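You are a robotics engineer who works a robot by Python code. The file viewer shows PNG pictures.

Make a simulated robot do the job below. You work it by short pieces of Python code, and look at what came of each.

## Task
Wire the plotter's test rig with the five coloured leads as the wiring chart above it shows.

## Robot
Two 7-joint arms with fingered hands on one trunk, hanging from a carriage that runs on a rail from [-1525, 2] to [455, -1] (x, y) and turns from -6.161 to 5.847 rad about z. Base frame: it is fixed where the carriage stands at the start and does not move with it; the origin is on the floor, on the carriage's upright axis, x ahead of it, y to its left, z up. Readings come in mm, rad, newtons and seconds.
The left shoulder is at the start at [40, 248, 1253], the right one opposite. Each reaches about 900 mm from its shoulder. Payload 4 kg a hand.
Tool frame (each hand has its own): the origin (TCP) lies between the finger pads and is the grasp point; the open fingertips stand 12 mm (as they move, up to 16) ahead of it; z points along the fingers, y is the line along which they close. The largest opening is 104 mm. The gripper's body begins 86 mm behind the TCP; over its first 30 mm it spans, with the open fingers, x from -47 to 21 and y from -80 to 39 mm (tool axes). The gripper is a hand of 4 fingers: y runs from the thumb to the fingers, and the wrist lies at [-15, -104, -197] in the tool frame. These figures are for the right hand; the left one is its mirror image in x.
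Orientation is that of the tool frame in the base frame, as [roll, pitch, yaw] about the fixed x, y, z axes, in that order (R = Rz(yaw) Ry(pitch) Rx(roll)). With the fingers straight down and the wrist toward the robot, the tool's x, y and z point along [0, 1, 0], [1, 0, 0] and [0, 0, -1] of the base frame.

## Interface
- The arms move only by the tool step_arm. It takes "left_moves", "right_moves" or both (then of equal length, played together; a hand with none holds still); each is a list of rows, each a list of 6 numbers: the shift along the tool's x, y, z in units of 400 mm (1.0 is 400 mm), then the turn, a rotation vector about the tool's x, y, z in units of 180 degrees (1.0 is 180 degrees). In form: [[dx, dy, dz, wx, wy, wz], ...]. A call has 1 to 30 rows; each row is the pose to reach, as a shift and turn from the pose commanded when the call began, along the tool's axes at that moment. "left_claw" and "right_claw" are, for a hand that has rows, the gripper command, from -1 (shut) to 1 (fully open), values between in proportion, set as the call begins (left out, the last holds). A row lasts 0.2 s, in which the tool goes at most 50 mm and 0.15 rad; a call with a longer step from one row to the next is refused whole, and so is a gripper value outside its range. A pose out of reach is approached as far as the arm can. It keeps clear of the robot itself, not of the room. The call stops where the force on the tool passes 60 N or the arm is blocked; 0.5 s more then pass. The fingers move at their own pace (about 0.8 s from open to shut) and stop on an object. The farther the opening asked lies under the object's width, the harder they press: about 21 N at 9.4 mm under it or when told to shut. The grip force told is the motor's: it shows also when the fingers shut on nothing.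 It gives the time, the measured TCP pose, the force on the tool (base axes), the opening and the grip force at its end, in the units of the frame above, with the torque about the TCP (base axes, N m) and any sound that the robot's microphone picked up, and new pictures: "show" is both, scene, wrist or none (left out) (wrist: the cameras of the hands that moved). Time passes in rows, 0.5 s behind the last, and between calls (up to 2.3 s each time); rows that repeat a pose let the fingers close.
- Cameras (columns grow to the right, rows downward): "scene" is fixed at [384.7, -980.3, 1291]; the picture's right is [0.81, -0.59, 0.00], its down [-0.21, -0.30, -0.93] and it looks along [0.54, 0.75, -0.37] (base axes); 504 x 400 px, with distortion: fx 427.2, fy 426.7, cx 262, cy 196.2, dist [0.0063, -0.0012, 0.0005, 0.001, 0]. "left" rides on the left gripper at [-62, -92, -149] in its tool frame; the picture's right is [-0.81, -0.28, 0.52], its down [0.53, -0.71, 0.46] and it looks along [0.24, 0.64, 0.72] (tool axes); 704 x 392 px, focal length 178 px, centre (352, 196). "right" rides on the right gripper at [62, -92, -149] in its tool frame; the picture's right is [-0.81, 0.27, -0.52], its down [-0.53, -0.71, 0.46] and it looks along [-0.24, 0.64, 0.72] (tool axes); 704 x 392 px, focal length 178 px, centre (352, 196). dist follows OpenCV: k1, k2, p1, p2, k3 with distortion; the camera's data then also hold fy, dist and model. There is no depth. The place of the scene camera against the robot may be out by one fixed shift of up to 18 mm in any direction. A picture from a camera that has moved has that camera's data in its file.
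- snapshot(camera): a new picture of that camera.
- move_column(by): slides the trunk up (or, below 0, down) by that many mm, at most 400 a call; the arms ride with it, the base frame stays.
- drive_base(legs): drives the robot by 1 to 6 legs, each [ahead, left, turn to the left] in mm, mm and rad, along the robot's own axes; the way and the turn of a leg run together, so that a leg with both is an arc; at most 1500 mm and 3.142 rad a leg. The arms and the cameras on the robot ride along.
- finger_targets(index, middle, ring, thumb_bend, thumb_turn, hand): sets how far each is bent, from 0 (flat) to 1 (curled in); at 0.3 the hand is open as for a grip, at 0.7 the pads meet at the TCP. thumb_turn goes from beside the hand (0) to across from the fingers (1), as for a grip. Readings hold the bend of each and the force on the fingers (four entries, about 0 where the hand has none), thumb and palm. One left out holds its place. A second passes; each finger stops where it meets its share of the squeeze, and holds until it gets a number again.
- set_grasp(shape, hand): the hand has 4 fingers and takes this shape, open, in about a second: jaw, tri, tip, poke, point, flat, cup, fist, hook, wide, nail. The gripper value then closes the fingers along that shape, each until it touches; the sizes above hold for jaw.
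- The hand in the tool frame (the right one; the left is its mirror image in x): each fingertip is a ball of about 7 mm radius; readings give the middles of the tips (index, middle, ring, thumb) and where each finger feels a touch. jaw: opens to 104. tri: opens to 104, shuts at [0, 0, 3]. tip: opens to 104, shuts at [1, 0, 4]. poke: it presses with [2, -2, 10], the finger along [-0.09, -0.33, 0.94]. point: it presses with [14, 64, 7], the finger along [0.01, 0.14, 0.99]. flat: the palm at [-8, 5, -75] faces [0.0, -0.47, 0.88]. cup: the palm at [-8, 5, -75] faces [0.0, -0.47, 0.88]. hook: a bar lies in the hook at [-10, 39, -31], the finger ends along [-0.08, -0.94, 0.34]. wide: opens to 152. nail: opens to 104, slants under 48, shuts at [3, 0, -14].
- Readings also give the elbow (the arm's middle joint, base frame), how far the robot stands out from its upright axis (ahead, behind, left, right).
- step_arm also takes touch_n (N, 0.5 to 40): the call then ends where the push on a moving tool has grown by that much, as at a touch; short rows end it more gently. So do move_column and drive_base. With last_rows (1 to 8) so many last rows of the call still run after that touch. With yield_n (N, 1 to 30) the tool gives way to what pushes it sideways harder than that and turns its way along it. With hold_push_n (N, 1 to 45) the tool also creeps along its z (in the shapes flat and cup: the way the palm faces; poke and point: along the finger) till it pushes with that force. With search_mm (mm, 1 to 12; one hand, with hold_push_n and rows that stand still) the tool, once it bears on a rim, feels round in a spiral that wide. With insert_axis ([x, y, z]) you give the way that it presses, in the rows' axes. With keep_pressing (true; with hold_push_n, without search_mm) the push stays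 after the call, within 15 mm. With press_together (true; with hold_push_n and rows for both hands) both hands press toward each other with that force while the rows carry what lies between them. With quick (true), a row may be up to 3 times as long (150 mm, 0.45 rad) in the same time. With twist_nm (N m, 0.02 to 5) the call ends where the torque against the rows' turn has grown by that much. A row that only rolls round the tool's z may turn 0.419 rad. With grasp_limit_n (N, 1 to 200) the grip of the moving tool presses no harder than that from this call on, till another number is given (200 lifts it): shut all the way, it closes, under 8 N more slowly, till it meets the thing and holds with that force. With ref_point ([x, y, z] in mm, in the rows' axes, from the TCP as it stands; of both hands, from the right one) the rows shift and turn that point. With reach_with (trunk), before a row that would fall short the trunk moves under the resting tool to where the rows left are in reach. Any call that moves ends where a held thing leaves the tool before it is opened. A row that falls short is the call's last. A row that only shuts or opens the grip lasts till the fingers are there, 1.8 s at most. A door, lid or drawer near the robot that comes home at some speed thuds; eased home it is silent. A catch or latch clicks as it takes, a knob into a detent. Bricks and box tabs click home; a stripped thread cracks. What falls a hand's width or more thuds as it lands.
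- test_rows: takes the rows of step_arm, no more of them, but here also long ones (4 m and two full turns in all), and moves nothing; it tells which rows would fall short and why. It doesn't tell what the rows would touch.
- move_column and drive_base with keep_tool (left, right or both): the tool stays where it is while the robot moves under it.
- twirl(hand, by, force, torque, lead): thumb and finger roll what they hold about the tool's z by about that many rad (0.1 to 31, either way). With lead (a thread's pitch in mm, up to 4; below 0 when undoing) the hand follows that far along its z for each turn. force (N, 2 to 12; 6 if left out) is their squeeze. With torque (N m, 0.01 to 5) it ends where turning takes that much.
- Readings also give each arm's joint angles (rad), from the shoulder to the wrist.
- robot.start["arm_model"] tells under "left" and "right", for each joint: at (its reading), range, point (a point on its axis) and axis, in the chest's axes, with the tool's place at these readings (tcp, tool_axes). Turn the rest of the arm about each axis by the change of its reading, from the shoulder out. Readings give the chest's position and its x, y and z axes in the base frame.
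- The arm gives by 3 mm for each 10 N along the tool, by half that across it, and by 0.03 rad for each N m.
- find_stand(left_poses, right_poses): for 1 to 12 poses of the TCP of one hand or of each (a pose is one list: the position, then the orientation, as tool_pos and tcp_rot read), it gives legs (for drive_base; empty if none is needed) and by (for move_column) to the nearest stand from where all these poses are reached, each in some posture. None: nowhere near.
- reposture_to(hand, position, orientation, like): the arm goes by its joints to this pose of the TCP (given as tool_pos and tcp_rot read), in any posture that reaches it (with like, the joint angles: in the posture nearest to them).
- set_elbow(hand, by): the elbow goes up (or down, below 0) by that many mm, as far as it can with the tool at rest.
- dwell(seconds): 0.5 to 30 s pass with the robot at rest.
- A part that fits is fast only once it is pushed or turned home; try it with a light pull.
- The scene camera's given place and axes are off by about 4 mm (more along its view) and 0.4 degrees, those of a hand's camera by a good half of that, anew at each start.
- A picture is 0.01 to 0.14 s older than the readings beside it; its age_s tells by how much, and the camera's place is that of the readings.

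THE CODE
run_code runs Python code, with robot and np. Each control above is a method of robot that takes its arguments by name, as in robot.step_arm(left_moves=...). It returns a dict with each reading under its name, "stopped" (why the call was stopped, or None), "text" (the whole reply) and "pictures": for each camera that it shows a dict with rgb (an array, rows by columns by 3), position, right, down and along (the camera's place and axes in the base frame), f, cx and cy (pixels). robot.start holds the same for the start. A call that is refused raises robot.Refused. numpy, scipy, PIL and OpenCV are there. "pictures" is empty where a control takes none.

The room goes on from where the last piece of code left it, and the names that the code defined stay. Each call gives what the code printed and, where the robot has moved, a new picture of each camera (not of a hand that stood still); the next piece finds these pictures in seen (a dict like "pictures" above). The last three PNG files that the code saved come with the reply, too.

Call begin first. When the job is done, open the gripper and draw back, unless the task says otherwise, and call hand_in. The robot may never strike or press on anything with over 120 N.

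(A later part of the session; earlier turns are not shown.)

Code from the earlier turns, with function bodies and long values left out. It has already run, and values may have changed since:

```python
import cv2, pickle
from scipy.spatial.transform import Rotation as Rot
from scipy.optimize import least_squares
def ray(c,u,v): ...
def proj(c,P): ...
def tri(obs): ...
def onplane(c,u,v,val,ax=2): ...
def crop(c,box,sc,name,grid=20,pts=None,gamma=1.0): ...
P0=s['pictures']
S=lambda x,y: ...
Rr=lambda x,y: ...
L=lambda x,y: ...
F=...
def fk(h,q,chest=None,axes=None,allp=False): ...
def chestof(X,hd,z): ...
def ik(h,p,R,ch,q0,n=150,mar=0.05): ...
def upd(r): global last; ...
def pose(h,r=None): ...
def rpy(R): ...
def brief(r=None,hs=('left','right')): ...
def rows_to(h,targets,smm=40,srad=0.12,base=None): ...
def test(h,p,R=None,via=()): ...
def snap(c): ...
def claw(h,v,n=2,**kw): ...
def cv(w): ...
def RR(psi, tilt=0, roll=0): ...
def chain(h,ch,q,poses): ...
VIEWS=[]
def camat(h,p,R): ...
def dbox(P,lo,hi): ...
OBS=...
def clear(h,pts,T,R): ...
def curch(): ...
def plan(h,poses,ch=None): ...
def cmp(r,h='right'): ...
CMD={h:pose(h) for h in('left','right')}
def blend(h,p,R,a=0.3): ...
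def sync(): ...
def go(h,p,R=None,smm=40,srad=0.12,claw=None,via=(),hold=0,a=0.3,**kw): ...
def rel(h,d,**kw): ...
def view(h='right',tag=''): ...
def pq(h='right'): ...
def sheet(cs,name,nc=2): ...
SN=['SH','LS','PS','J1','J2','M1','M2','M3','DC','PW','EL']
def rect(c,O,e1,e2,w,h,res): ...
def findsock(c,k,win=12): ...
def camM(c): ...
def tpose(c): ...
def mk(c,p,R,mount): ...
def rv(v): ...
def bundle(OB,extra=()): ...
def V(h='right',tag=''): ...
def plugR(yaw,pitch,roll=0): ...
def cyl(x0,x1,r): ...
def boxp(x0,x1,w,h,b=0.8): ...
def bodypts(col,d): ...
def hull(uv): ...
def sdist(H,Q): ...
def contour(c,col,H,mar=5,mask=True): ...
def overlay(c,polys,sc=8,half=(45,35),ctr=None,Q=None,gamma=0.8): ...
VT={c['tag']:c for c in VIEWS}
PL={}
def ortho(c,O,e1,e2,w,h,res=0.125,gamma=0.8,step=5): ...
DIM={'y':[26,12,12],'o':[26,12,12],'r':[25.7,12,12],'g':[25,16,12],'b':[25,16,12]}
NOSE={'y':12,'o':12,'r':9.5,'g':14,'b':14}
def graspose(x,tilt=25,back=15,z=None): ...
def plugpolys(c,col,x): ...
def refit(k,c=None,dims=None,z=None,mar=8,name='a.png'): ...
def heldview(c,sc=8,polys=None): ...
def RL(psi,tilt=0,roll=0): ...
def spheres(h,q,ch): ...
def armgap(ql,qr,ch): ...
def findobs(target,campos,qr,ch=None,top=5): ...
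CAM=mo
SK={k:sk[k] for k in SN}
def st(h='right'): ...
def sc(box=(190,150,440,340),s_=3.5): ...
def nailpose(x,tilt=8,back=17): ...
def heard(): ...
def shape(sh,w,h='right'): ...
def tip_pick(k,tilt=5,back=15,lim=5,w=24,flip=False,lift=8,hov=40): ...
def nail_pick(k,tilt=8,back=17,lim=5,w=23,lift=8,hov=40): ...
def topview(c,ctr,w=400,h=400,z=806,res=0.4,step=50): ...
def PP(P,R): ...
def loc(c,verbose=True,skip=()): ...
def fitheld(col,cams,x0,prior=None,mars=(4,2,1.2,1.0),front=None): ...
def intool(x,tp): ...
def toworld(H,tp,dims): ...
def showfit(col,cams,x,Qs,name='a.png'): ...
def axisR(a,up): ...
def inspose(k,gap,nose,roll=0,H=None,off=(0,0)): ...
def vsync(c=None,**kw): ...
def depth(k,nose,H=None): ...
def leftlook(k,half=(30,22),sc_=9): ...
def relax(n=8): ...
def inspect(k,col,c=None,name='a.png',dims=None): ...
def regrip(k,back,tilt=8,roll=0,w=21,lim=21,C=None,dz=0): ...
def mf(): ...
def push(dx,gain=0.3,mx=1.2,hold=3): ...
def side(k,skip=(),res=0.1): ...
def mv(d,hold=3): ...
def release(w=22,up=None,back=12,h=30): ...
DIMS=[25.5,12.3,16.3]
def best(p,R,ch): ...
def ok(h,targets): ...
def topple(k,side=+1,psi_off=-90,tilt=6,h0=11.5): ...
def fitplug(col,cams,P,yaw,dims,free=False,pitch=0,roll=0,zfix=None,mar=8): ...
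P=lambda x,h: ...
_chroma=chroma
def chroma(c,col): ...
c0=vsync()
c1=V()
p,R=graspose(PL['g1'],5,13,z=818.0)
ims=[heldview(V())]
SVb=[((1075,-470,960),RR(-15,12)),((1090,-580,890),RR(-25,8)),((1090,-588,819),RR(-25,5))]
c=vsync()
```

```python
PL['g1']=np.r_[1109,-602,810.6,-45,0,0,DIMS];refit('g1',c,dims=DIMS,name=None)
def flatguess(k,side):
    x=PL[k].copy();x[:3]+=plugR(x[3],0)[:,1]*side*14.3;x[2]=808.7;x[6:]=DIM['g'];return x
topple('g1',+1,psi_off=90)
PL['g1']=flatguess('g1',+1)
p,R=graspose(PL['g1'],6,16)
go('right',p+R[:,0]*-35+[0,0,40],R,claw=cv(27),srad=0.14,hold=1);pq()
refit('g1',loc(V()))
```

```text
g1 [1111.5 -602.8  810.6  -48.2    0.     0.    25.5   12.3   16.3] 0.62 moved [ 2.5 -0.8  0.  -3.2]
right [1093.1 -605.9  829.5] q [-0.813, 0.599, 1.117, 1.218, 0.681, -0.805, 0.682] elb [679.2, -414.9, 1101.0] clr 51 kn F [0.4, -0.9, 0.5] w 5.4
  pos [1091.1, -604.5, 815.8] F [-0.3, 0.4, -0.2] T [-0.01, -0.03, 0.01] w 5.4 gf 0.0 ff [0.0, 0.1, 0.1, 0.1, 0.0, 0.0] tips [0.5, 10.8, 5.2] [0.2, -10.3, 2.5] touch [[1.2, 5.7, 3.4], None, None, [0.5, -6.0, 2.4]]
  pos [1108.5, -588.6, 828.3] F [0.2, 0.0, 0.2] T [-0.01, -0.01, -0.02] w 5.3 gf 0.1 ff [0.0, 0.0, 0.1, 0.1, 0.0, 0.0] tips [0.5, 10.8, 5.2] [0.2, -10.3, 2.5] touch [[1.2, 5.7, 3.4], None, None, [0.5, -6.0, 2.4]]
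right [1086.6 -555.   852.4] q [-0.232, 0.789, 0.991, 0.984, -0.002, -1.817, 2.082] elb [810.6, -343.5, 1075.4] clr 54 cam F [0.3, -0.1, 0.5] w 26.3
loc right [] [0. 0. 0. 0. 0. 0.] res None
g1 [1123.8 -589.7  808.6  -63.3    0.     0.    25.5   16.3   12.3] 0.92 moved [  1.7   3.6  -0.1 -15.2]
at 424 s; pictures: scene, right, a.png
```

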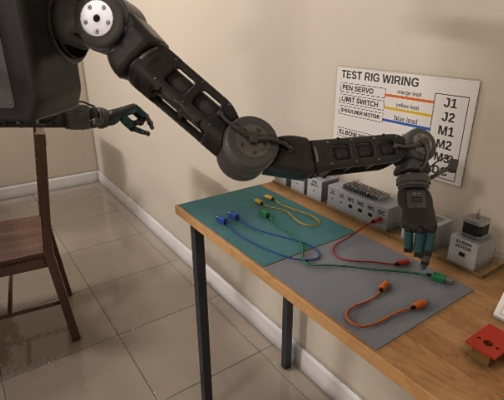

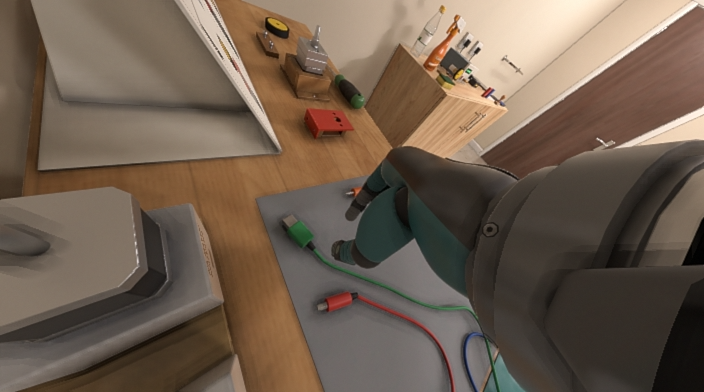

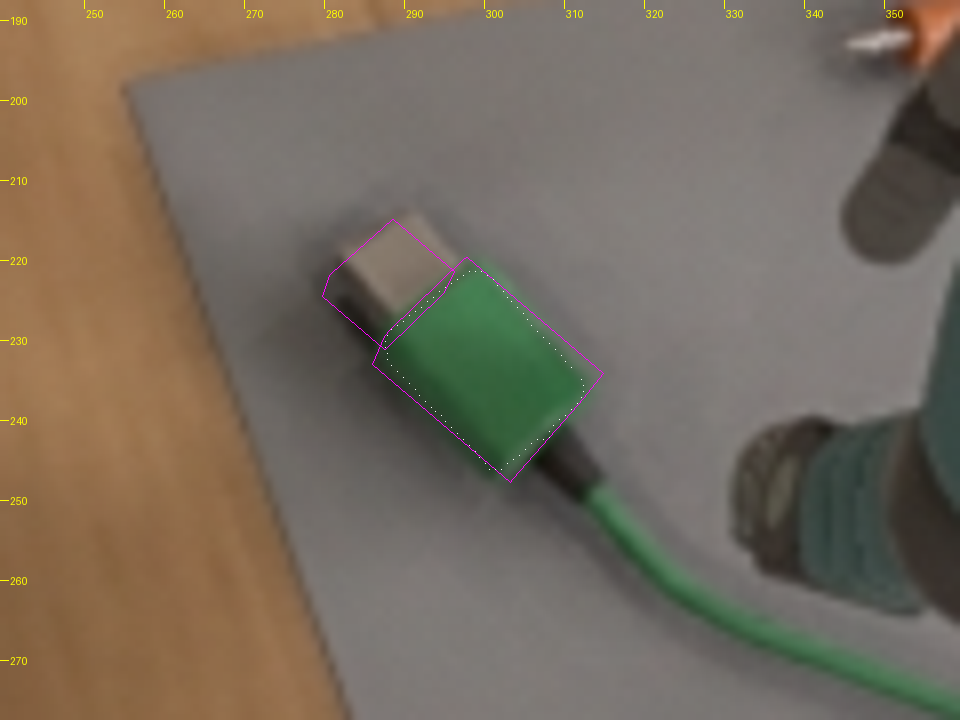

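```python
print('shaft top',tri([(VT['s1'],280,163),(VT['s2'],255,168),(VT['w3'],5,90)]))
print('shaft top SH',tri([(VT['t0'],276,40),(VT['t2'],299,9),(VT['s7'],228,139)]))
print('motor top corners',onplane(VT['s2'],238,181,912),onplane(VT['s2'],288,171,912))
for ps,t in ((-66,6),(-60,12),(-55,15),(-66,20)):
    x=PL['g1'].copy();x[3]=ps;p,R=graspose(x,t,16);print(ps,t,p+R@CAM['right'][0],p+R@[-15,-104,-197])
```

```text
shaft top (array([1233.132, -578.043,  926.628]), [array([0. , 2.2]), array([0.5, 1.2]), array([-8., -5.])])
shaft top SH (array([1235.282,   44.645,  928.682]), [array([-0.5,  0.9]), array([ 0.5, -0.1]), array([-0.2, -0.6])])
motor top corners [1254.164 -569.337  912.   ] [1212.616 -599.464  912.   ]
-66 6 [1218.053 -577.245  969.546] [1197.453 -500.133 1009.653]
-60 12 [1207.886 -552.998  973.228] [1177.458 -475.205 1004.876]
-55 15 [1199.51  -538.871  974.423] [1161.533 -462.763 1001.705]
-66 20 [1202.034 -541.264  975.443] [1178.439 -457.428  995.289]
at 424 s; pictures: none, as the robot has not moved
```

```python
OBS[2]=((1210,20,800),(1260,68,929));OBS[3]=((1210,-600,800),(1260,-553,929))
def contour(c,col,H,mar=5,mask=True):
    x0,y0=np.maximum(H.min(0)-12,0).astype(int);x1,y1=(H.max(0)+12).astype(int)
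    g=_chroma(c,col)[y0:y1,x0:x1].astype(np.float32)
    if min(g.shape)<5: return np.zeros((0,2))
    hi=np.median(g[g>0.03]) if (g>0.03).sum()>10 else 0.1;lo=np.median(g[g<0.0])
    g=g-(lo+0.48*(hi-lo))
    g=cv2.resize(g,None,fx=4,fy=4,interpolation=cv2.INTER_LINEAR)
    m=cv2.morphologyEx((g>0).astype(np.uint8),cv2.MORPH_OPEN,np.ones((3,3),np.uint8))
    cs_,_=cv2.findContours(m,cv2.RETR_EXTERNAL,cv2.CHAIN_APPROX_NONE)
    if not cs_: return np.zeros((0,2))
    ctr=((H.mean(0)-[x0,y0]+.5)*4-.5)
    cs_=[k for k in cs_ if len(k)>20] or cs_
    k=max(cs_,key=lambda k:cv2.pointPolygonTest(k,(float(ctr[0]),float(ctr[1])),True)+len(k)/40)
    Q=(k[::3,0]+.5)/4-.5+[x0,y0]
    return Q[(np.abs(sdist(H,Q))<mar)&(Q[:,0]>1)&(Q[:,0]<c['rgb'].shape[1]-2)&(Q[:,1]>1)&(Q[:,1]<c['rgb'].shape[0]-2)]
refit('g1',VIEWS[-1],name='b.png')
p,R=graspose(PL['g1'],6,16)
assert ok('right',[(p+[0,0,30],R),(p,R)])
c0=tip_pick('g1',tilt=6,back=16,lim=6,w=27,lift=0,hov=30)
c1=V()
rel('right',(0,0,12),smm=4);upd(robot.step_arm(right_moves=[[0]*6]*2,right_claw=-1,grasp_limit_n=12));st()
sheet([heldview(c0,sc=7,polys=plugpolys(c0,'g',PL['g1'])),heldview(c1,sc=7),heldview(V(),sc=7)],'a.png',3)
```

```text
g1 [1123.5 -590.5  808.6  -70.     0.     0.    25.5   16.3   12.3] 0.4 moved [-0.4 -0.8  0.  -6.6]
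right hand would fall short: row 2, 3 (row 2: the arm is stretched; short by 10.0 mm and 0.105 rad; the last pose is in reach with the trunk moved by -100.0 mm; with reach_with the robot looks for a place from which the rows are in reach)
Traceback (most recent call last):
  File "code79", line 20, in <module>
    assert ok('right',[(p+[0,0,30],R),(p,R)])
           ~~^^^^^^^^^^^^^^^^^^^^^^^^^^^^^^^^
AssertionError
at 424 s; pictures: scene, b.png
```

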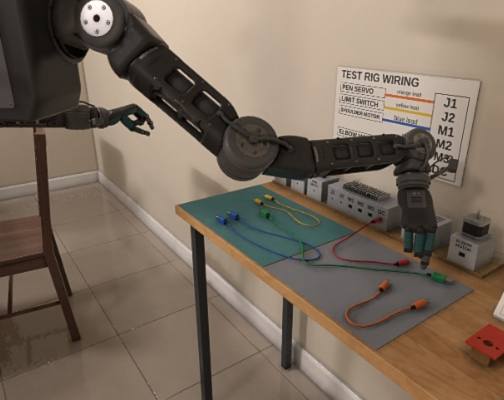

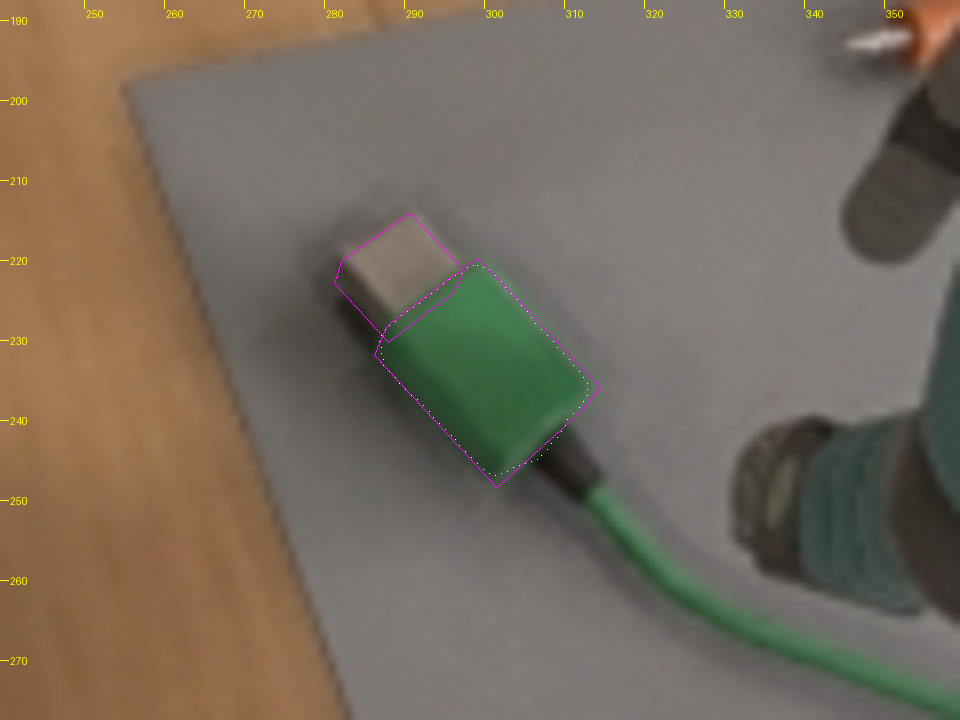

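```python
r=upd(robot.move_column(by=-90,keep_tool='right'));print(r['stopped'],r['chest position']);sync();pq()
refit('g1',V(),name='b.png')
p,R=graspose(PL['g1'],6,16)
assert ok('right',[(p+[0,0,30],R),(p,R)])
c0=tip_pick('g1',tilt=6,back=16,lim=6,w=27,lift=0,hov=30)
c1=V()
rel('right',(0,0,12),smm=4);upd(robot.step_arm(right_moves=[[0]*6]*2,right_claw=-1,grasp_limit_n=12));st()
sheet([heldview(c0,sc=7,polys=plugpolys(c0,'g',PL['g1'])),heldview(c1,sc=7),heldview(V(),sc=7)],'a.png',3)
```

```text
None [450.5, -0.1, 1192.1]
right [1088.9 -554.9  851.2] q [-0.407, 0.867, 1.07, 1.171, 0.147, -2.012, 2.072] elb [800.2, -375.5, 1017.2] clr 60 cam F [-0.2, 0.2, 0.0] w 26.3
g1 [1124.5 -590.6  808.6  -70.4    0.     0.    25.5   16.3   12.3] 0.39 moved [ 1.  -0.1  0.  -0.5]
right [1117.2 -575.7  821.5] q [0.309, 1.223, 0.415, 0.209, 0.25, -1.752, 2.33] elb [916.1, -321.0, 1103.4] clr 15 fl F [-0.2, -0.3, 0.1] w 26.3
SHORT by 9.338112519798495
  pos [1115.4, -575.6, 818.8] F [-0.6, 1.0, 3.8] T [-0.01, 0.0, -0.04] w 14.4 gf 5.9 ff [5.7, 0.0, 0.1, 0.0, 5.5, 0.0] tips [0.6, 14.8, 4.2] [0.2, -12.6, 2.5] touch [[0.6, 8.5, 3.1], None, None, [-0.3, -8.1, 3.4]]
  pos [1117.4, -575.3, 828.1] F [0.2, 0.0, -0.9] T [-0.02, -0.01, -0.01] w 12.9 gf 12.1 ff [10.9, 0.0, 0.0, 0.0, 10.1, 0.0] tips [0.8, 13.0, 3.7] [0.2, -12.6, 2.5] touch [[0.2, 9.0, 3.7], None, None, [-0.7, -8.2, 4.6]]
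at 434 s; pictures: scene, right, left, b.png, a.png
```

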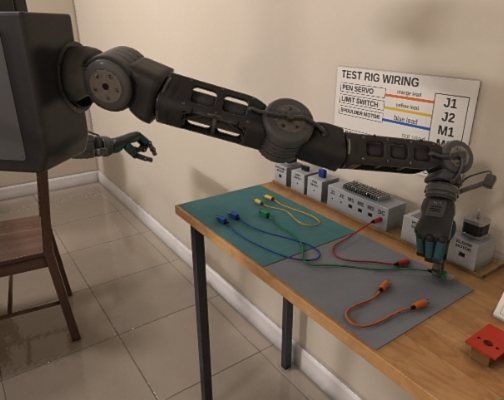

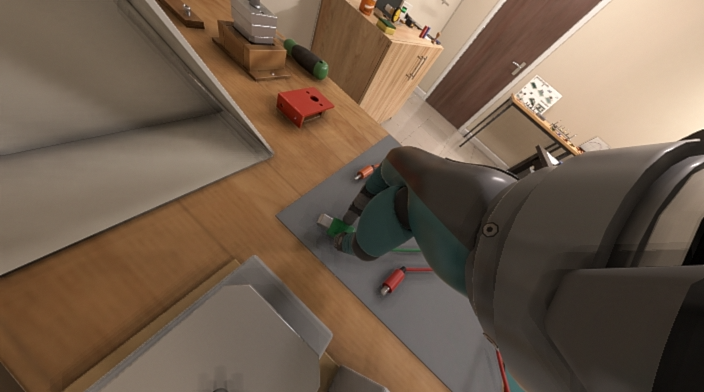

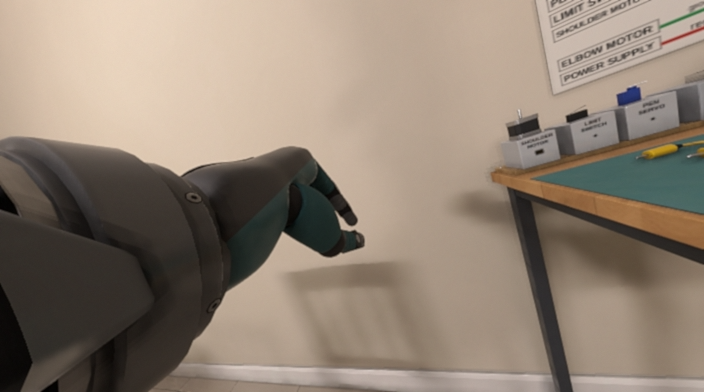

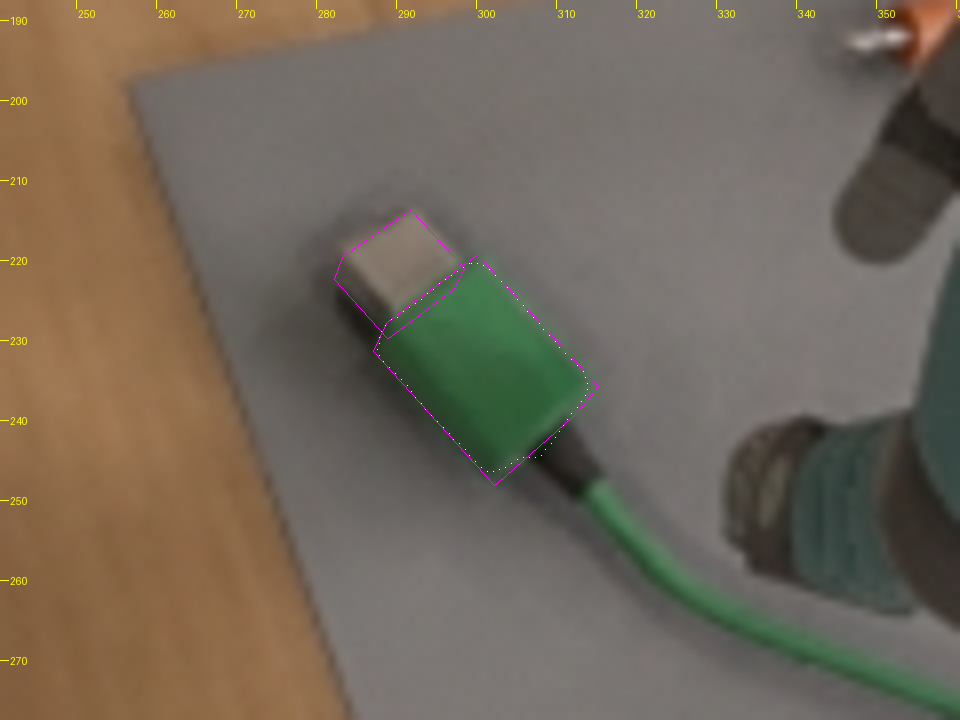

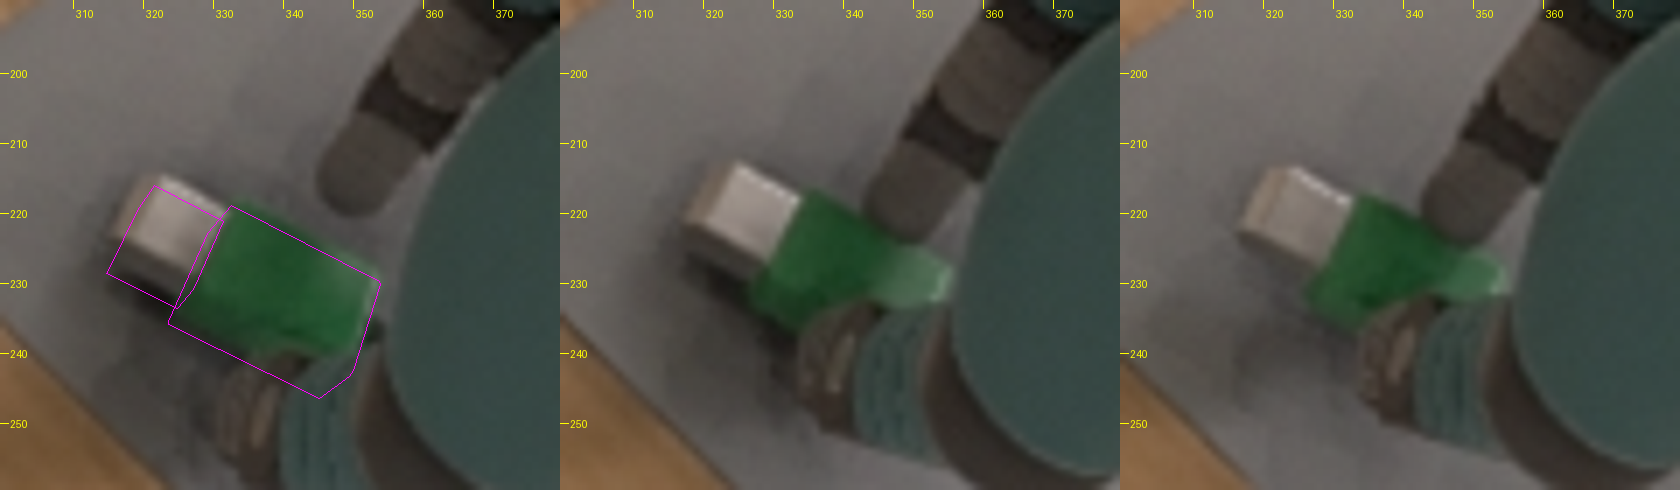

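```python
R=RR(-12,6)
assert ok('right',[((1085,-580,830),R),((1085,-580,810),R)])
go('right',(1085,-582,828),R,smm=8,srad=0.1,hold=1);st();pq()
go('right',(1085,-582,816),R,smm=1.5,touch_n=1.5);st()
claw('right',cv(25),3);c0=V()
rel('right',(0,0,-8),smm=1.5,touch_n=2);st();c1=V()
upd(robot.step_arm(right_moves=[[0]*6]*5,right_claw=-1,grasp_limit_n=6,hold_push_n=3));st();sync();c2=V()
rel('right',(0,0,12),smm=4);upd(robot.step_arm(right_moves=[[0]*6]*2,right_claw=-1,grasp_limit_n=12));st()
sheet([heldview(c,sc=7) for c in (c0,c1,c2,V())],'a.png',2)
```

```text
STOP stopped in row 12 (right hand): the held thing left the tool; the commanded pose is now the measured one
  pos [1086.3, -581.6, 825.5] F [-0.3, 0.0, 0.8] T [0.02, 0.01, -0.03] w 0.1 gf 4.9 ff [0.0, 0.0, 0.0, 0.0, 0.1, 0.0] tips [0.5, 6.9, 4.6] [0.0, -6.1, 2.8] touch [[0.2, 9.0, 3.7], None, None, [-0.7, -8.2, 4.6]]
right [1086.3 -581.6  825.5] q [-0.731, 0.724, 1.131, 1.403, 0.302, -1.607, 1.677] elb [728.5, -411.3, 1013.0] clr 50 kn F [-0.3, 0.0, 0.8] w 0.1
STOP stopped in row 3 (right hand): the force on the tool changed by as much as was asked; the commanded pose now lies on the row's line, as far along as the tool got
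  pos [1086.7, -581.5, 825.1] F [-0.2, 0.2, 0.4] T [0.0, -0.01, 0.01] w 0.1 gf 12.3 ff [0.1, 0.0, 0.1, 0.0, 0.0, 0.1] tips [2.3, 4.9, 3.8] [-0.7, -3.7, 2.2] touch [[0.2, 9.0, 3.7], None, None, [-0.7, -8.2, 4.6]]
  pos [1085.7, -581.4, 819.1] F [-0.4, 0.2, 1.2] T [0.06, -0.05, 0.01] w 24.9 gf 0.1 ff [0.1, 0.0, 0.0, 0.0, 1.3, 0.0] tips [0.2, 19.6, 3.6] [0.0, -20.7, 3.3] touch [None, None, None, [-2.5, -18.0, 8.5]]
  pos [1086.2, -581.9, 819.6] F [-0.6, 1.2, 3.5] T [0.1, -0.01, 0.03] w 0.6 gf 5.2 ff [3.5, 0.1, 0.0, 0.1, 5.9, 0.1] tips [2.3, 3.1, 2.9] [-1.4, -11.1, 3.0] touch [[3.3, -1.7, 4.7], None, None, [1.0, -12.1, 10.5]]
STOP stopped in row 3 (right hand): the held thing left the tool; the commanded pose is now the measured one
  pos [1087.3, -581.4, 827.9] F [0.3, -0.9, 0.0] T [-0.01, 0.03, -0.03] w 0.2 gf 11.8 ff [0.0, 0.1, 0.1, 0.0, 0.0, 0.1] tips [2.2, 1.4, 2.2] [-1.9, -8.4, 2.5] touch [[3.3, -1.7, 4.7], None, None, [1.0, -12.1, 10.5]]
at 445 s; pictures: scene, right, a.png
```

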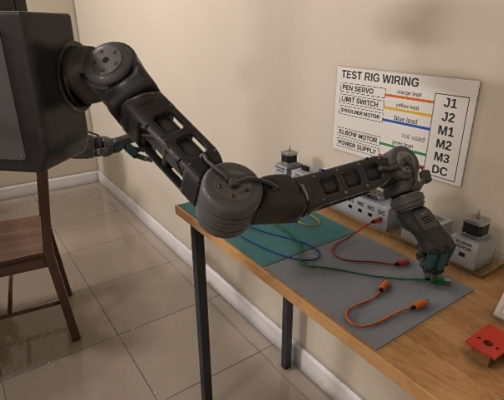

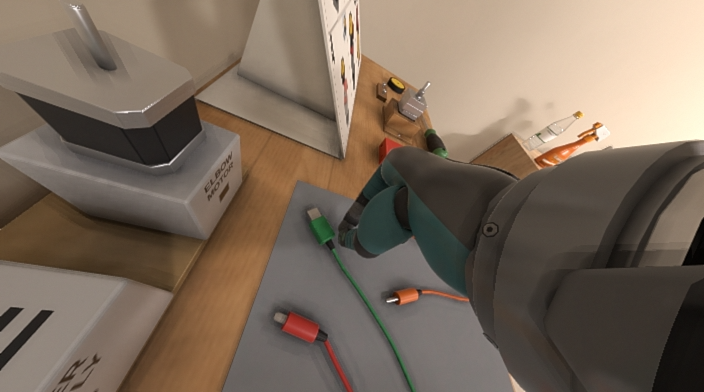

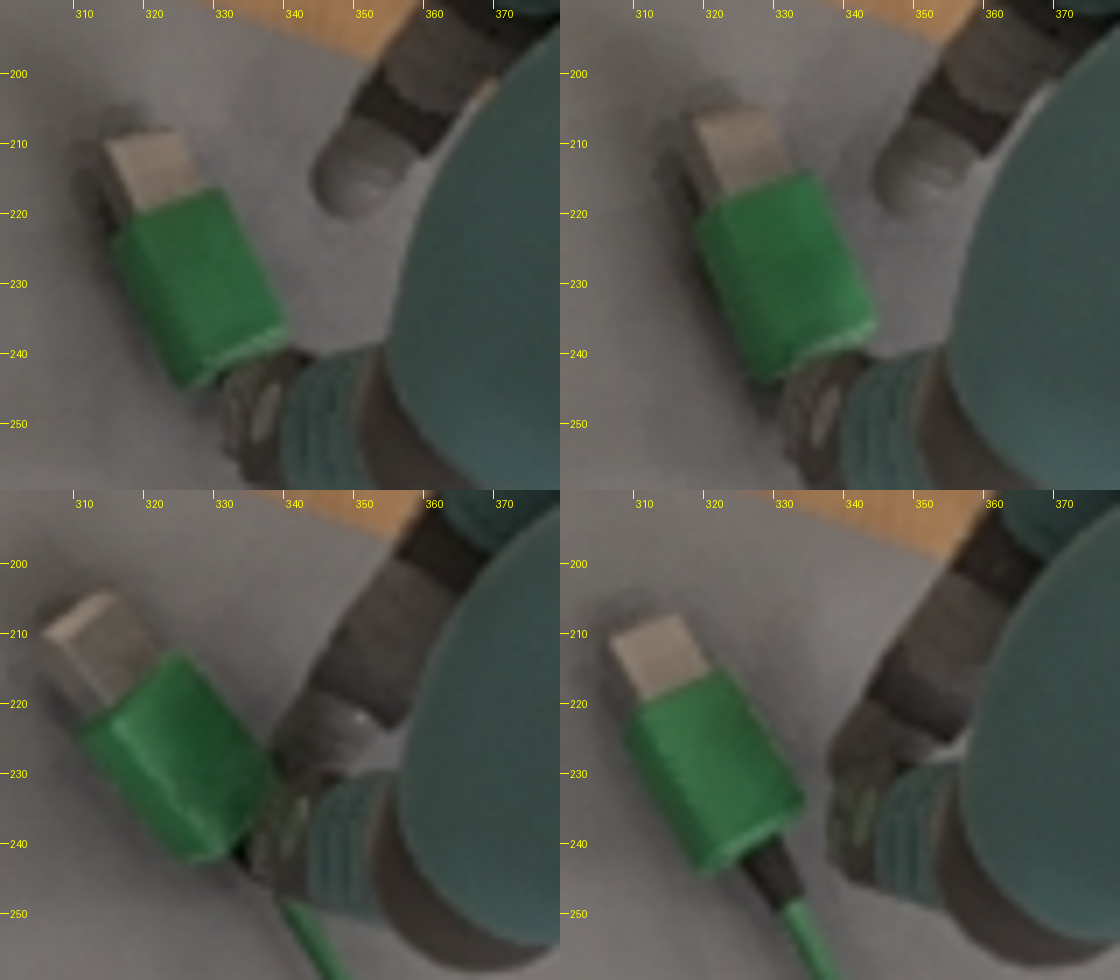

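```python
_upd=upd
def upd(r):
    _upd(r)
    if r.get('stopped') and 'left the tool' in r['stopped']:
        sync();raise RuntimeError(r['stopped'])
    return r
claw('right',cv(27),3)
rel('right',(-10,0,20),smm=8,hold=1);c=V()
PL['g1']=np.r_[1120,-588,808.6,-48,0,0,DIM['g']];refit('g1',c,name='b.png',mar=14)
p,R=graspose(PL['g1'],6,16);plan('right',[(p+[0,0,30],R),(p+[0,0,-5],R)]);print(ok('right',[(p+[0,0,30],R),(p+[0,0,-6],R)]))
```

```text
g1 [1117.3 -590.4  808.6  -48.6    0.     0.    25.5   16.3   12.3] 0.43 moved [-2.7 -2.4  0.  -0.6]
   [1106.289 -578.367  845.3  ] [-0.17  0.9   1.1   0.97 -0.12 -1.91  1.94] 0.0 elb [ 837. -347. 1012.] wr [1161. -483. 1040.] 46 cam
   [1106.289 -578.367  810.3  ] [-0.04  0.85  1.13  0.89 -0.28 -1.82  1.91] 0.0 elb [ 845. -326.  999.] wr [1161. -483. 1005.] 11 cam
True
at 448 s; pictures: scene, right, b.png
```

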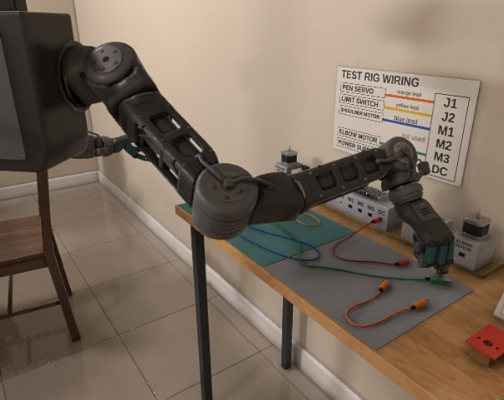

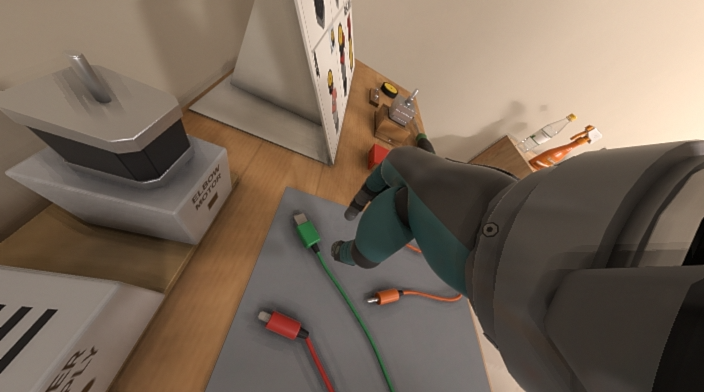

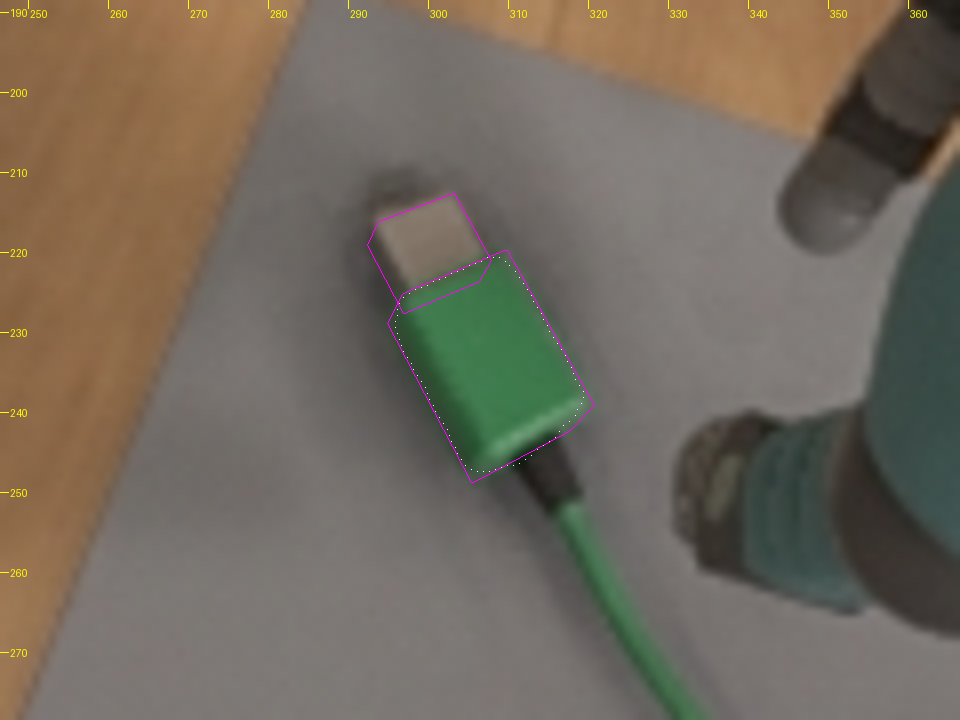

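```python
c0=tip_pick('g1',tilt=6,back=16,lim=6,w=26,lift=0,hov=25)
c1=V()
rel('right',(0,0,12),smm=4);upd(robot.step_arm(right_moves=[[0]*6]*2,right_claw=-1,grasp_limit_n=11));st();c2=V()
sheet([heldview(c0,sc=7,polys=plugpolys(c0,'g',PL['g1'])),heldview(c1,sc=7),heldview(c2,sc=7)],'a.png',3)
```

```text
right [1106.3 -576.4  821. ] q [-0.363, 0.96, 0.948, 0.929, 0.222, -1.859, 2.114] elb [827.0, -369.3, 1030.9] clr 22 cam F [0.6, -1.0, 0.1] w 25.0
STOP stopped in row 7 (right hand): the force on the tool changed by as much as was asked; the commanded pose now lies on the row's line, as far along as the tool got
  pos [1106.0, -578.2, 813.8] F [-0.1, 1.0, 3.5] T [0.04, 0.04, -0.01] w 12.6 gf 5.8 ff [8.4, 0.1, 0.0, 0.0, 7.1, 0.0] tips [1.3, 12.4, 2.9] [-0.1, -14.5, 2.9] touch [[1.3, 8.9, 6.3], None, None, [0.0, -10.3, 3.7]]
  pos [1105.7, -577.9, 824.4] F [0.4, 0.5, -0.6] T [-0.01, -0.03, -0.02] w 10.7 gf 10.9 ff [10.6, 0.0, 0.0, 0.0, 10.6, 0.1] tips [1.7, 12.1, 3.1] [-0.3, -14.1, 2.7] touch [[1.3, 8.3, 4.5], None, None, [1.3, -8.5, 2.6]]
at 455 s; pictures: scene, right, a.png
```

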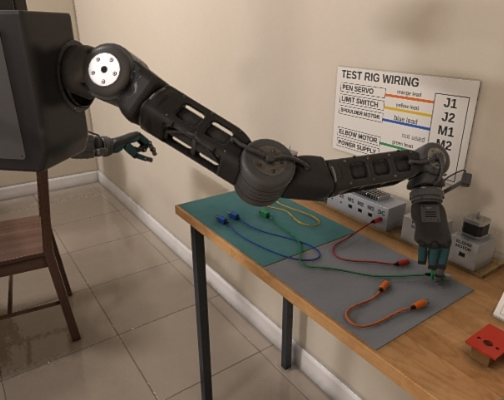

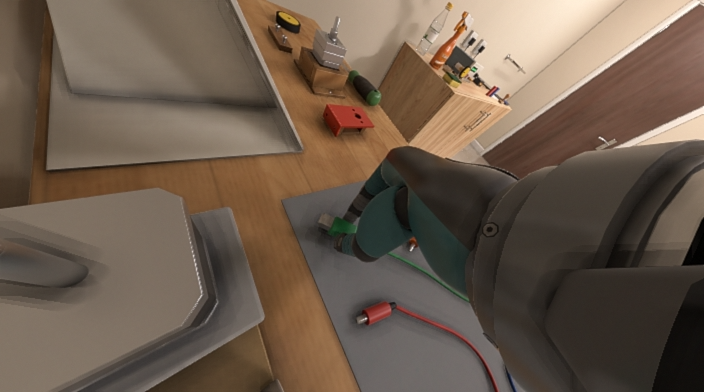

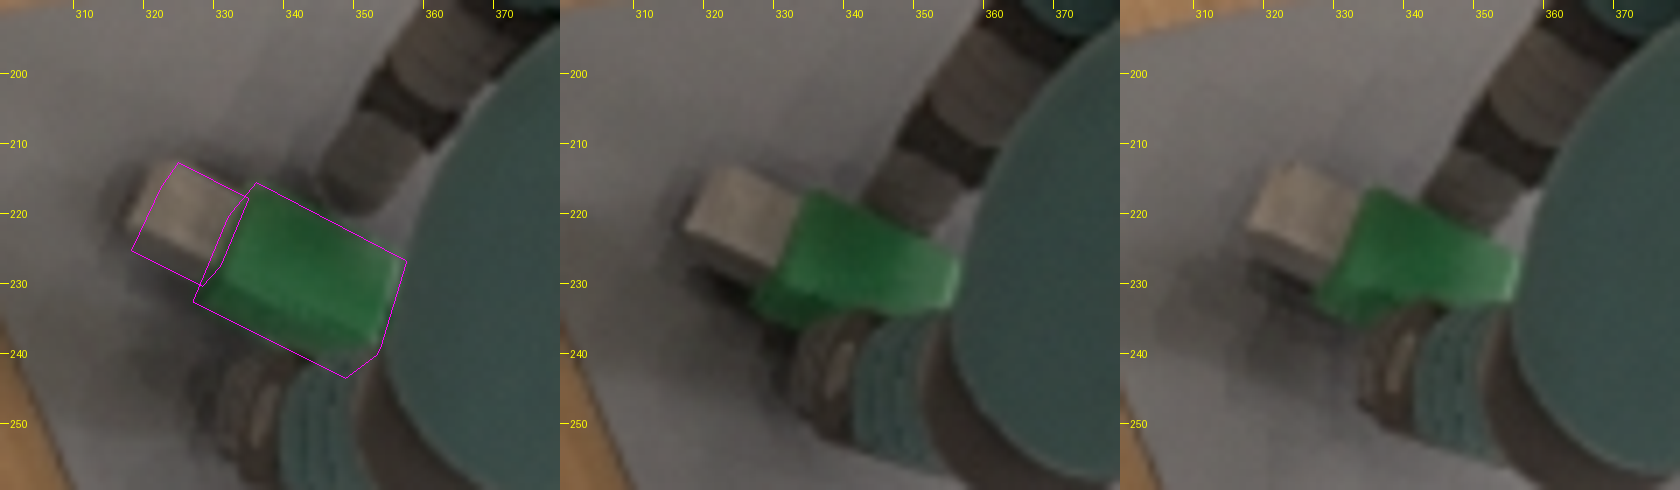

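```python
def fit_inhand(col,c,tilt,zaxis,x0=(16,0,0),pitch=0.,roll=0.,mars=(4,3,2,1.3)):
    # plug pose in a levelled tool frame: x along, y left, z up; zaxis = height of plug axis at x=0 above TCP
    Rl=RR(0,tilt);cam=mk(c,np.zeros(3),Rl,CAM['right']);dims=DIM[col]
    full=lambda v:np.r_[v[0],v[1],zaxis+v[0]*np.tan(np.radians(pitch)),v[2],pitch,roll,dims]
    W=lambda x:bodypts(col,dims)@plugR(*x[3:6]).T+x[:3]
    v=np.array(x0,float)
    for m in mars:
        x=full(v);Q=contour(cam,col,hull(proj(cam,W(x))),m)
        T=Rl@c['tips'][3]
        ball=np.vstack([Rot.random(60,random_state=0).apply([0,0,10.])+T+o for o in ([0,0,0],[0,10,10])])
        keep=sdist(hull(proj(cam,ball)),Q)>0.3
        Hf=hull(proj(cam,bodypts(col,[23,dims[1]+3,dims[2]+3])@plugR(*x[3:6]).T+x[:3]+plugR(*x[3:6])[:,0]*2));keep&=sdist(Hf,Q)<0
        Q=Q[keep]
        v=least_squares(lambda v:np.r_[sdist(hull(proj(cam,W(full(v)))),Q)/0.4,(v-x0)/10],v,loss='soft_l1').x
    x=full(v);print('  in hand',x[:6].round(1),'mid y',(-(c['tips'][0][1]+c['tips'][3][1])/2).round(1),'axis y at pinch',(x[1]-x[0]*np.tan(np.radians(x[3]))).round(1))
    im=overlay(cam,plugpolys(cam,col,x),ctr=(338,222),sc=10,half=(32,26),Q=Q)
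    return intool(x,(np.zeros(3),Rl)),im,v
H1,a,v=fit_inhand('g',c1,6,-5.75)
NOSE['g']=NOSE['b']=14
HELD,b,v=fit_inhand('g',c2,6,-5.75)
p,R=inspose('EL',50,14);print(p)
assert ok('right',[(p,R),inspose('EL',-25,14)])
go('right',p+[-8,0,0],R,smm=10,srad=0.1);go('right',p,R,smm=4,hold=2);st();pq()
c=vsync();HELD,d,v=fit_inhand('g',c,6,-5.75)
sheet([a,b,d],'a.png',3)
```

```text
in hand [15.5  0.8 -5.8 -0.   0.   0. ] mid y 1.0 axis y at pinch 0.8
  in hand [15.7 -0.  -5.8 -1.   0.   0. ] mid y 1.0 axis y at pinch 0.2
[1116.862 -577.129  841.909]
  pos [1117.4, -578.2, 841.6] F [-1.0, 0.5, -0.4] T [0.0, -0.01, -0.05] w 10.6 gf 11.2 ff [10.9, 0.2, 0.0, 0.1, 10.8, 0.0] tips [1.7, 13.2, 3.8] [-0.3, -14.1, 2.7] touch [[0.7, 8.7, 4.1], None, None, [0.3, -9.3, 3.5]]
right [1117.4 -578.2  841.6] q [-0.723, 0.744, 1.154, 1.393, 0.325, -1.485, 1.48] elb [729.3, -412.4, 1017.1] clr 65 kn F [-1.0, 0.5, -0.4] w 10.6
loc right ['PW'] [ 0.17 -0.32  0.   -0.01 -0.01 -0.19] res 0.0
  vis-cmd [-0.61 -0.78 -0.35] [ 1.8 -2.5 -1.9]
  in hand [15.5 -0.3 -5.8 -3.   0.   0. ] mid y 0.5 axis y at pinch 0.5
at 459 s; pictures: scene, right, a.png
```

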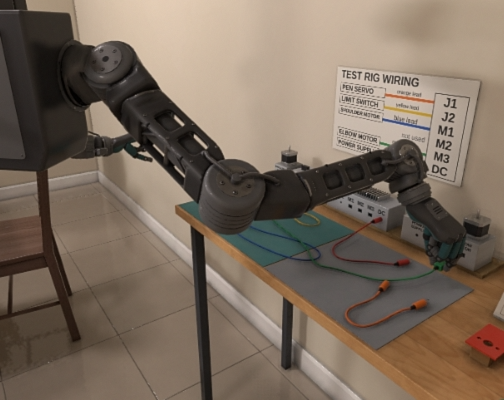

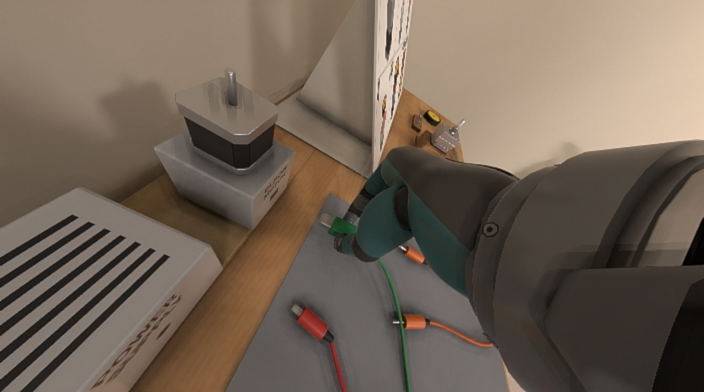

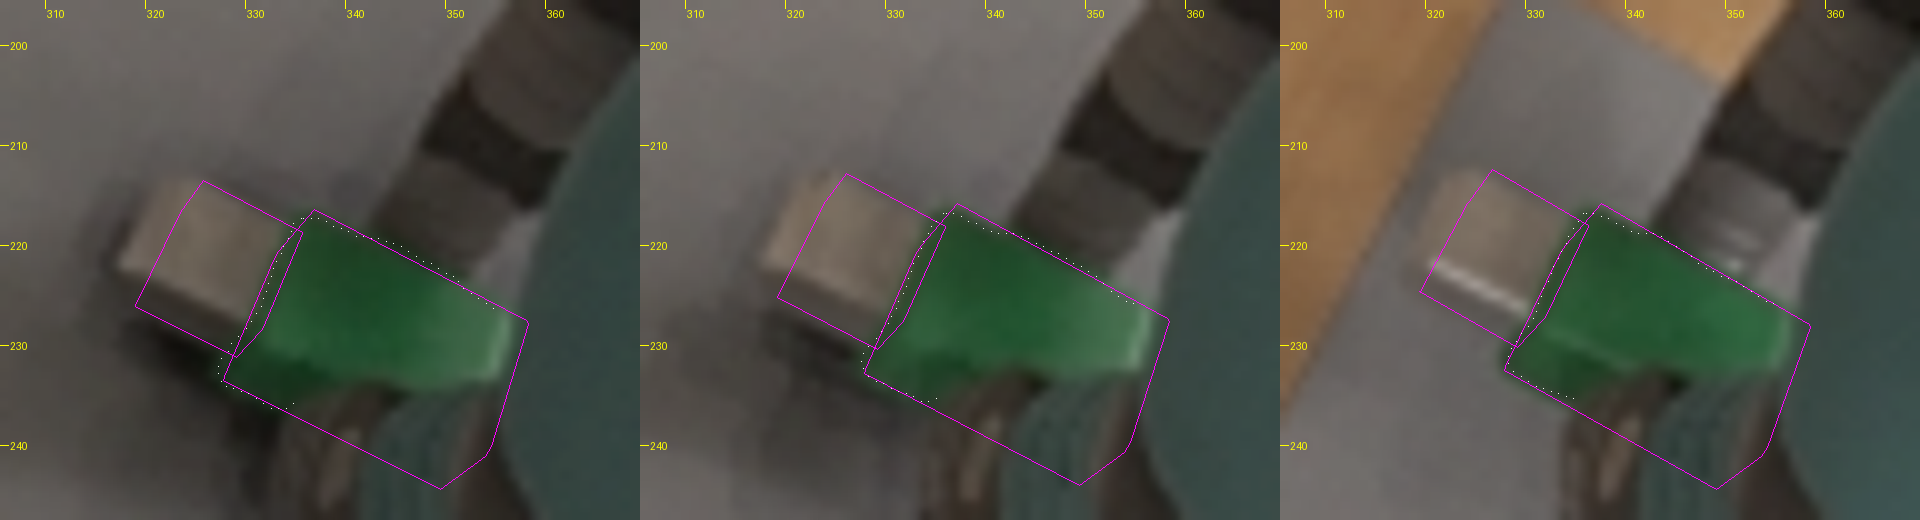

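```python
def approach(k,nose,roll=0,off=(0,0),tn=3,into=None):
    go('right',*inspose(k,3,nose,roll,off=off),smm=6,hold=1,a=0);depth(k,nose);ca=V()
    tgt=inspose(k,-(into or nose-1),nose,roll,off=off)
    r=go('right',*tgt,smm=1,touch_n=tn,a=0);st();depth(k,nose);cb=V()
    sheet([heldview(ca),heldview(cb)],'a.png')
approach('EL',14.5)
```

```text
tip rel socket [-3.5  0.2  0.6]
STOP stopped in row 9 (right hand): the force on the tool changed by as much as was asked; the commanded pose now lies on the row's line, as far along as the tool got
  pos [1168.4, -575.8, 842.6] F [-1.8, 0.7, -0.9] T [0.0, 0.02, -0.02] w 11.9 gf 10.4 ff [11.2, 0.0, 0.0, 0.0, 10.8, 0.0] tips [-1.0, 12.5, 3.8] [-1.6, -13.4, 1.9] touch [[-0.2, 8.9, 4.2], None, None, [-1.4, -7.9, 2.4]]
  tip rel socket [1.9 1.6 0.8]
at 463 s; pictures: scene, right, a.png
```

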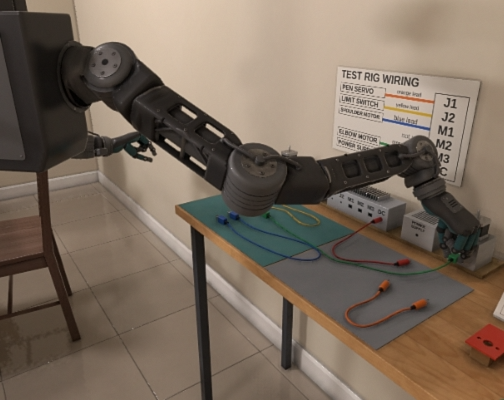

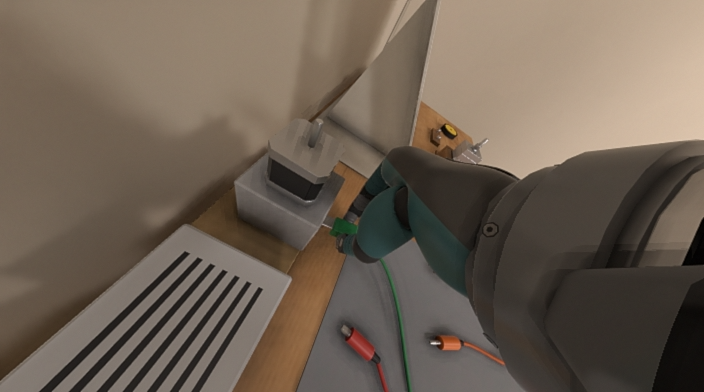

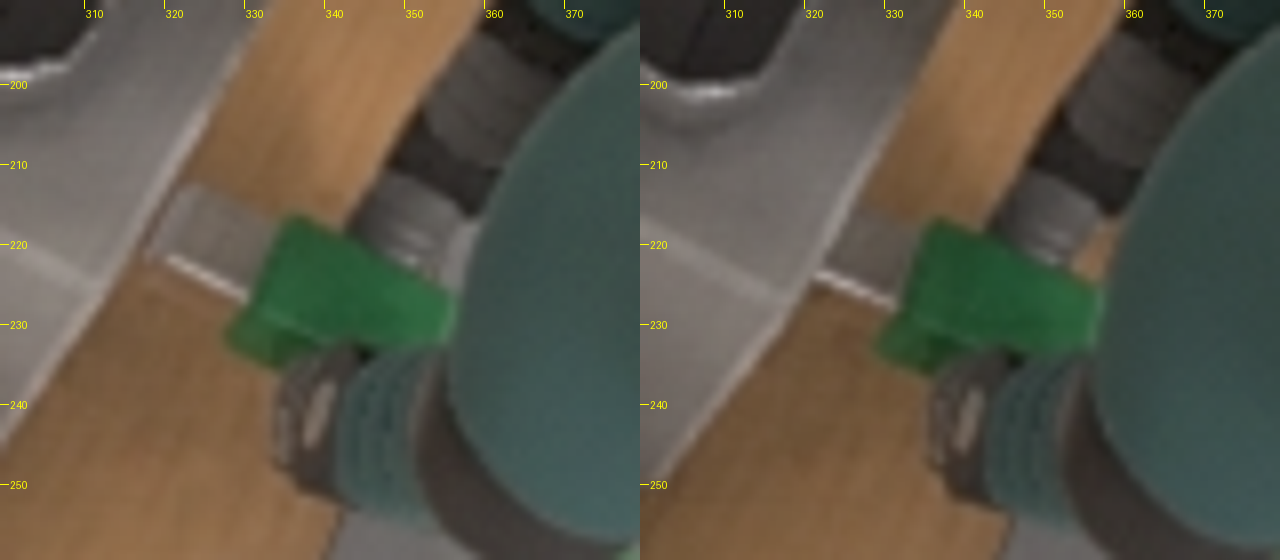

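```python
cs0=dict(P0['scene']);cs0['h']='scene'
# calibrate the scene camera on the sockets seen at the start
def scene_obs():
    ob=[]
    g=cs0['rgb'].astype(float).mean(2)
    for k in SN:
        u,v=F[k][0][1:];iu,iv=int(round(u)),int(round(v));rr=4 if k[0] in'ME' or k=='SH' else 2
        w=g[iv-rr:iv+rr+1,iu-rr:iu+rr+1];w=np.clip(np.percentile(w,80)-w-5,0,None);yy,xx=np.mgrid[iv-rr:iv+rr+1,iu-rr:iu+rr+1]
        ob.append((k,np.array([(w*xx).sum(),(w*yy).sum()])/w.sum()))
    return ob
ob=scene_obs()
def mks(x):
    c=dict(cs0);A=rv(x[3:]/1000)@camM(cs0);c.update(position=cs0['position']+x[:3],right=A[:,0],down=A[:,1],along=A[:,2]);return c
so=least_squares(lambda x:np.concatenate([(proj(mks(x),SK[k])-uv)/0.15 for k,uv in ob]+[x[:3]/10,x[3:]/7]),np.zeros(6),loss='soft_l1');print(so.x,(so.fun[:22]*.15).round(2))
SCN=mks(so.x)
def scn(n=3):
    c=dict(SCN);c['rgb']=np.mean([snap('scene')['rgb'] for i in range(n)],0).round().astype(np.uint8);return c
def scnview(k,col,x=None,sc_=16):
    c=scn();x=np.r_[SK[k]+[-NOSE[col],0,0],0,0,0,DIM[col]] if x is None else x
    return [overlay(c,plugpolys(c,col,x),ctr=proj(c,SK[k]+[-18,0,0]),sc=sc_,half=(20,15)),overlay(c,[],ctr=proj(c,SK[k]+[-18,0,0]),sc=sc_,half=(20,15))]
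H2,d,v=fit_inhand('g',VIEWS[-1],6,-5.75)
sheet(scnview('EL','g',np.r_[SK['EL']+[-13,0,0],0,0,0,DIM['g']])+[d],'a.png',3)
```

```text
[ 3.635  8.987 -5.221 -8.665  1.082 -2.443] [-0.15  0.8   0.16 -0.11  0.11 -0.07  0.12 -0.2   0.1   0.04 -0.23 -0.04 -0.28  0.1  -0.21  0.24  0.06 -0.07  0.06  0.01  0.   -0.02]
  in hand [13.9  0.1 -5.8  0.6  0.   0. ] mid y 0.5 axis y at pinch -0.0
at 463 s; pictures: a.png
```

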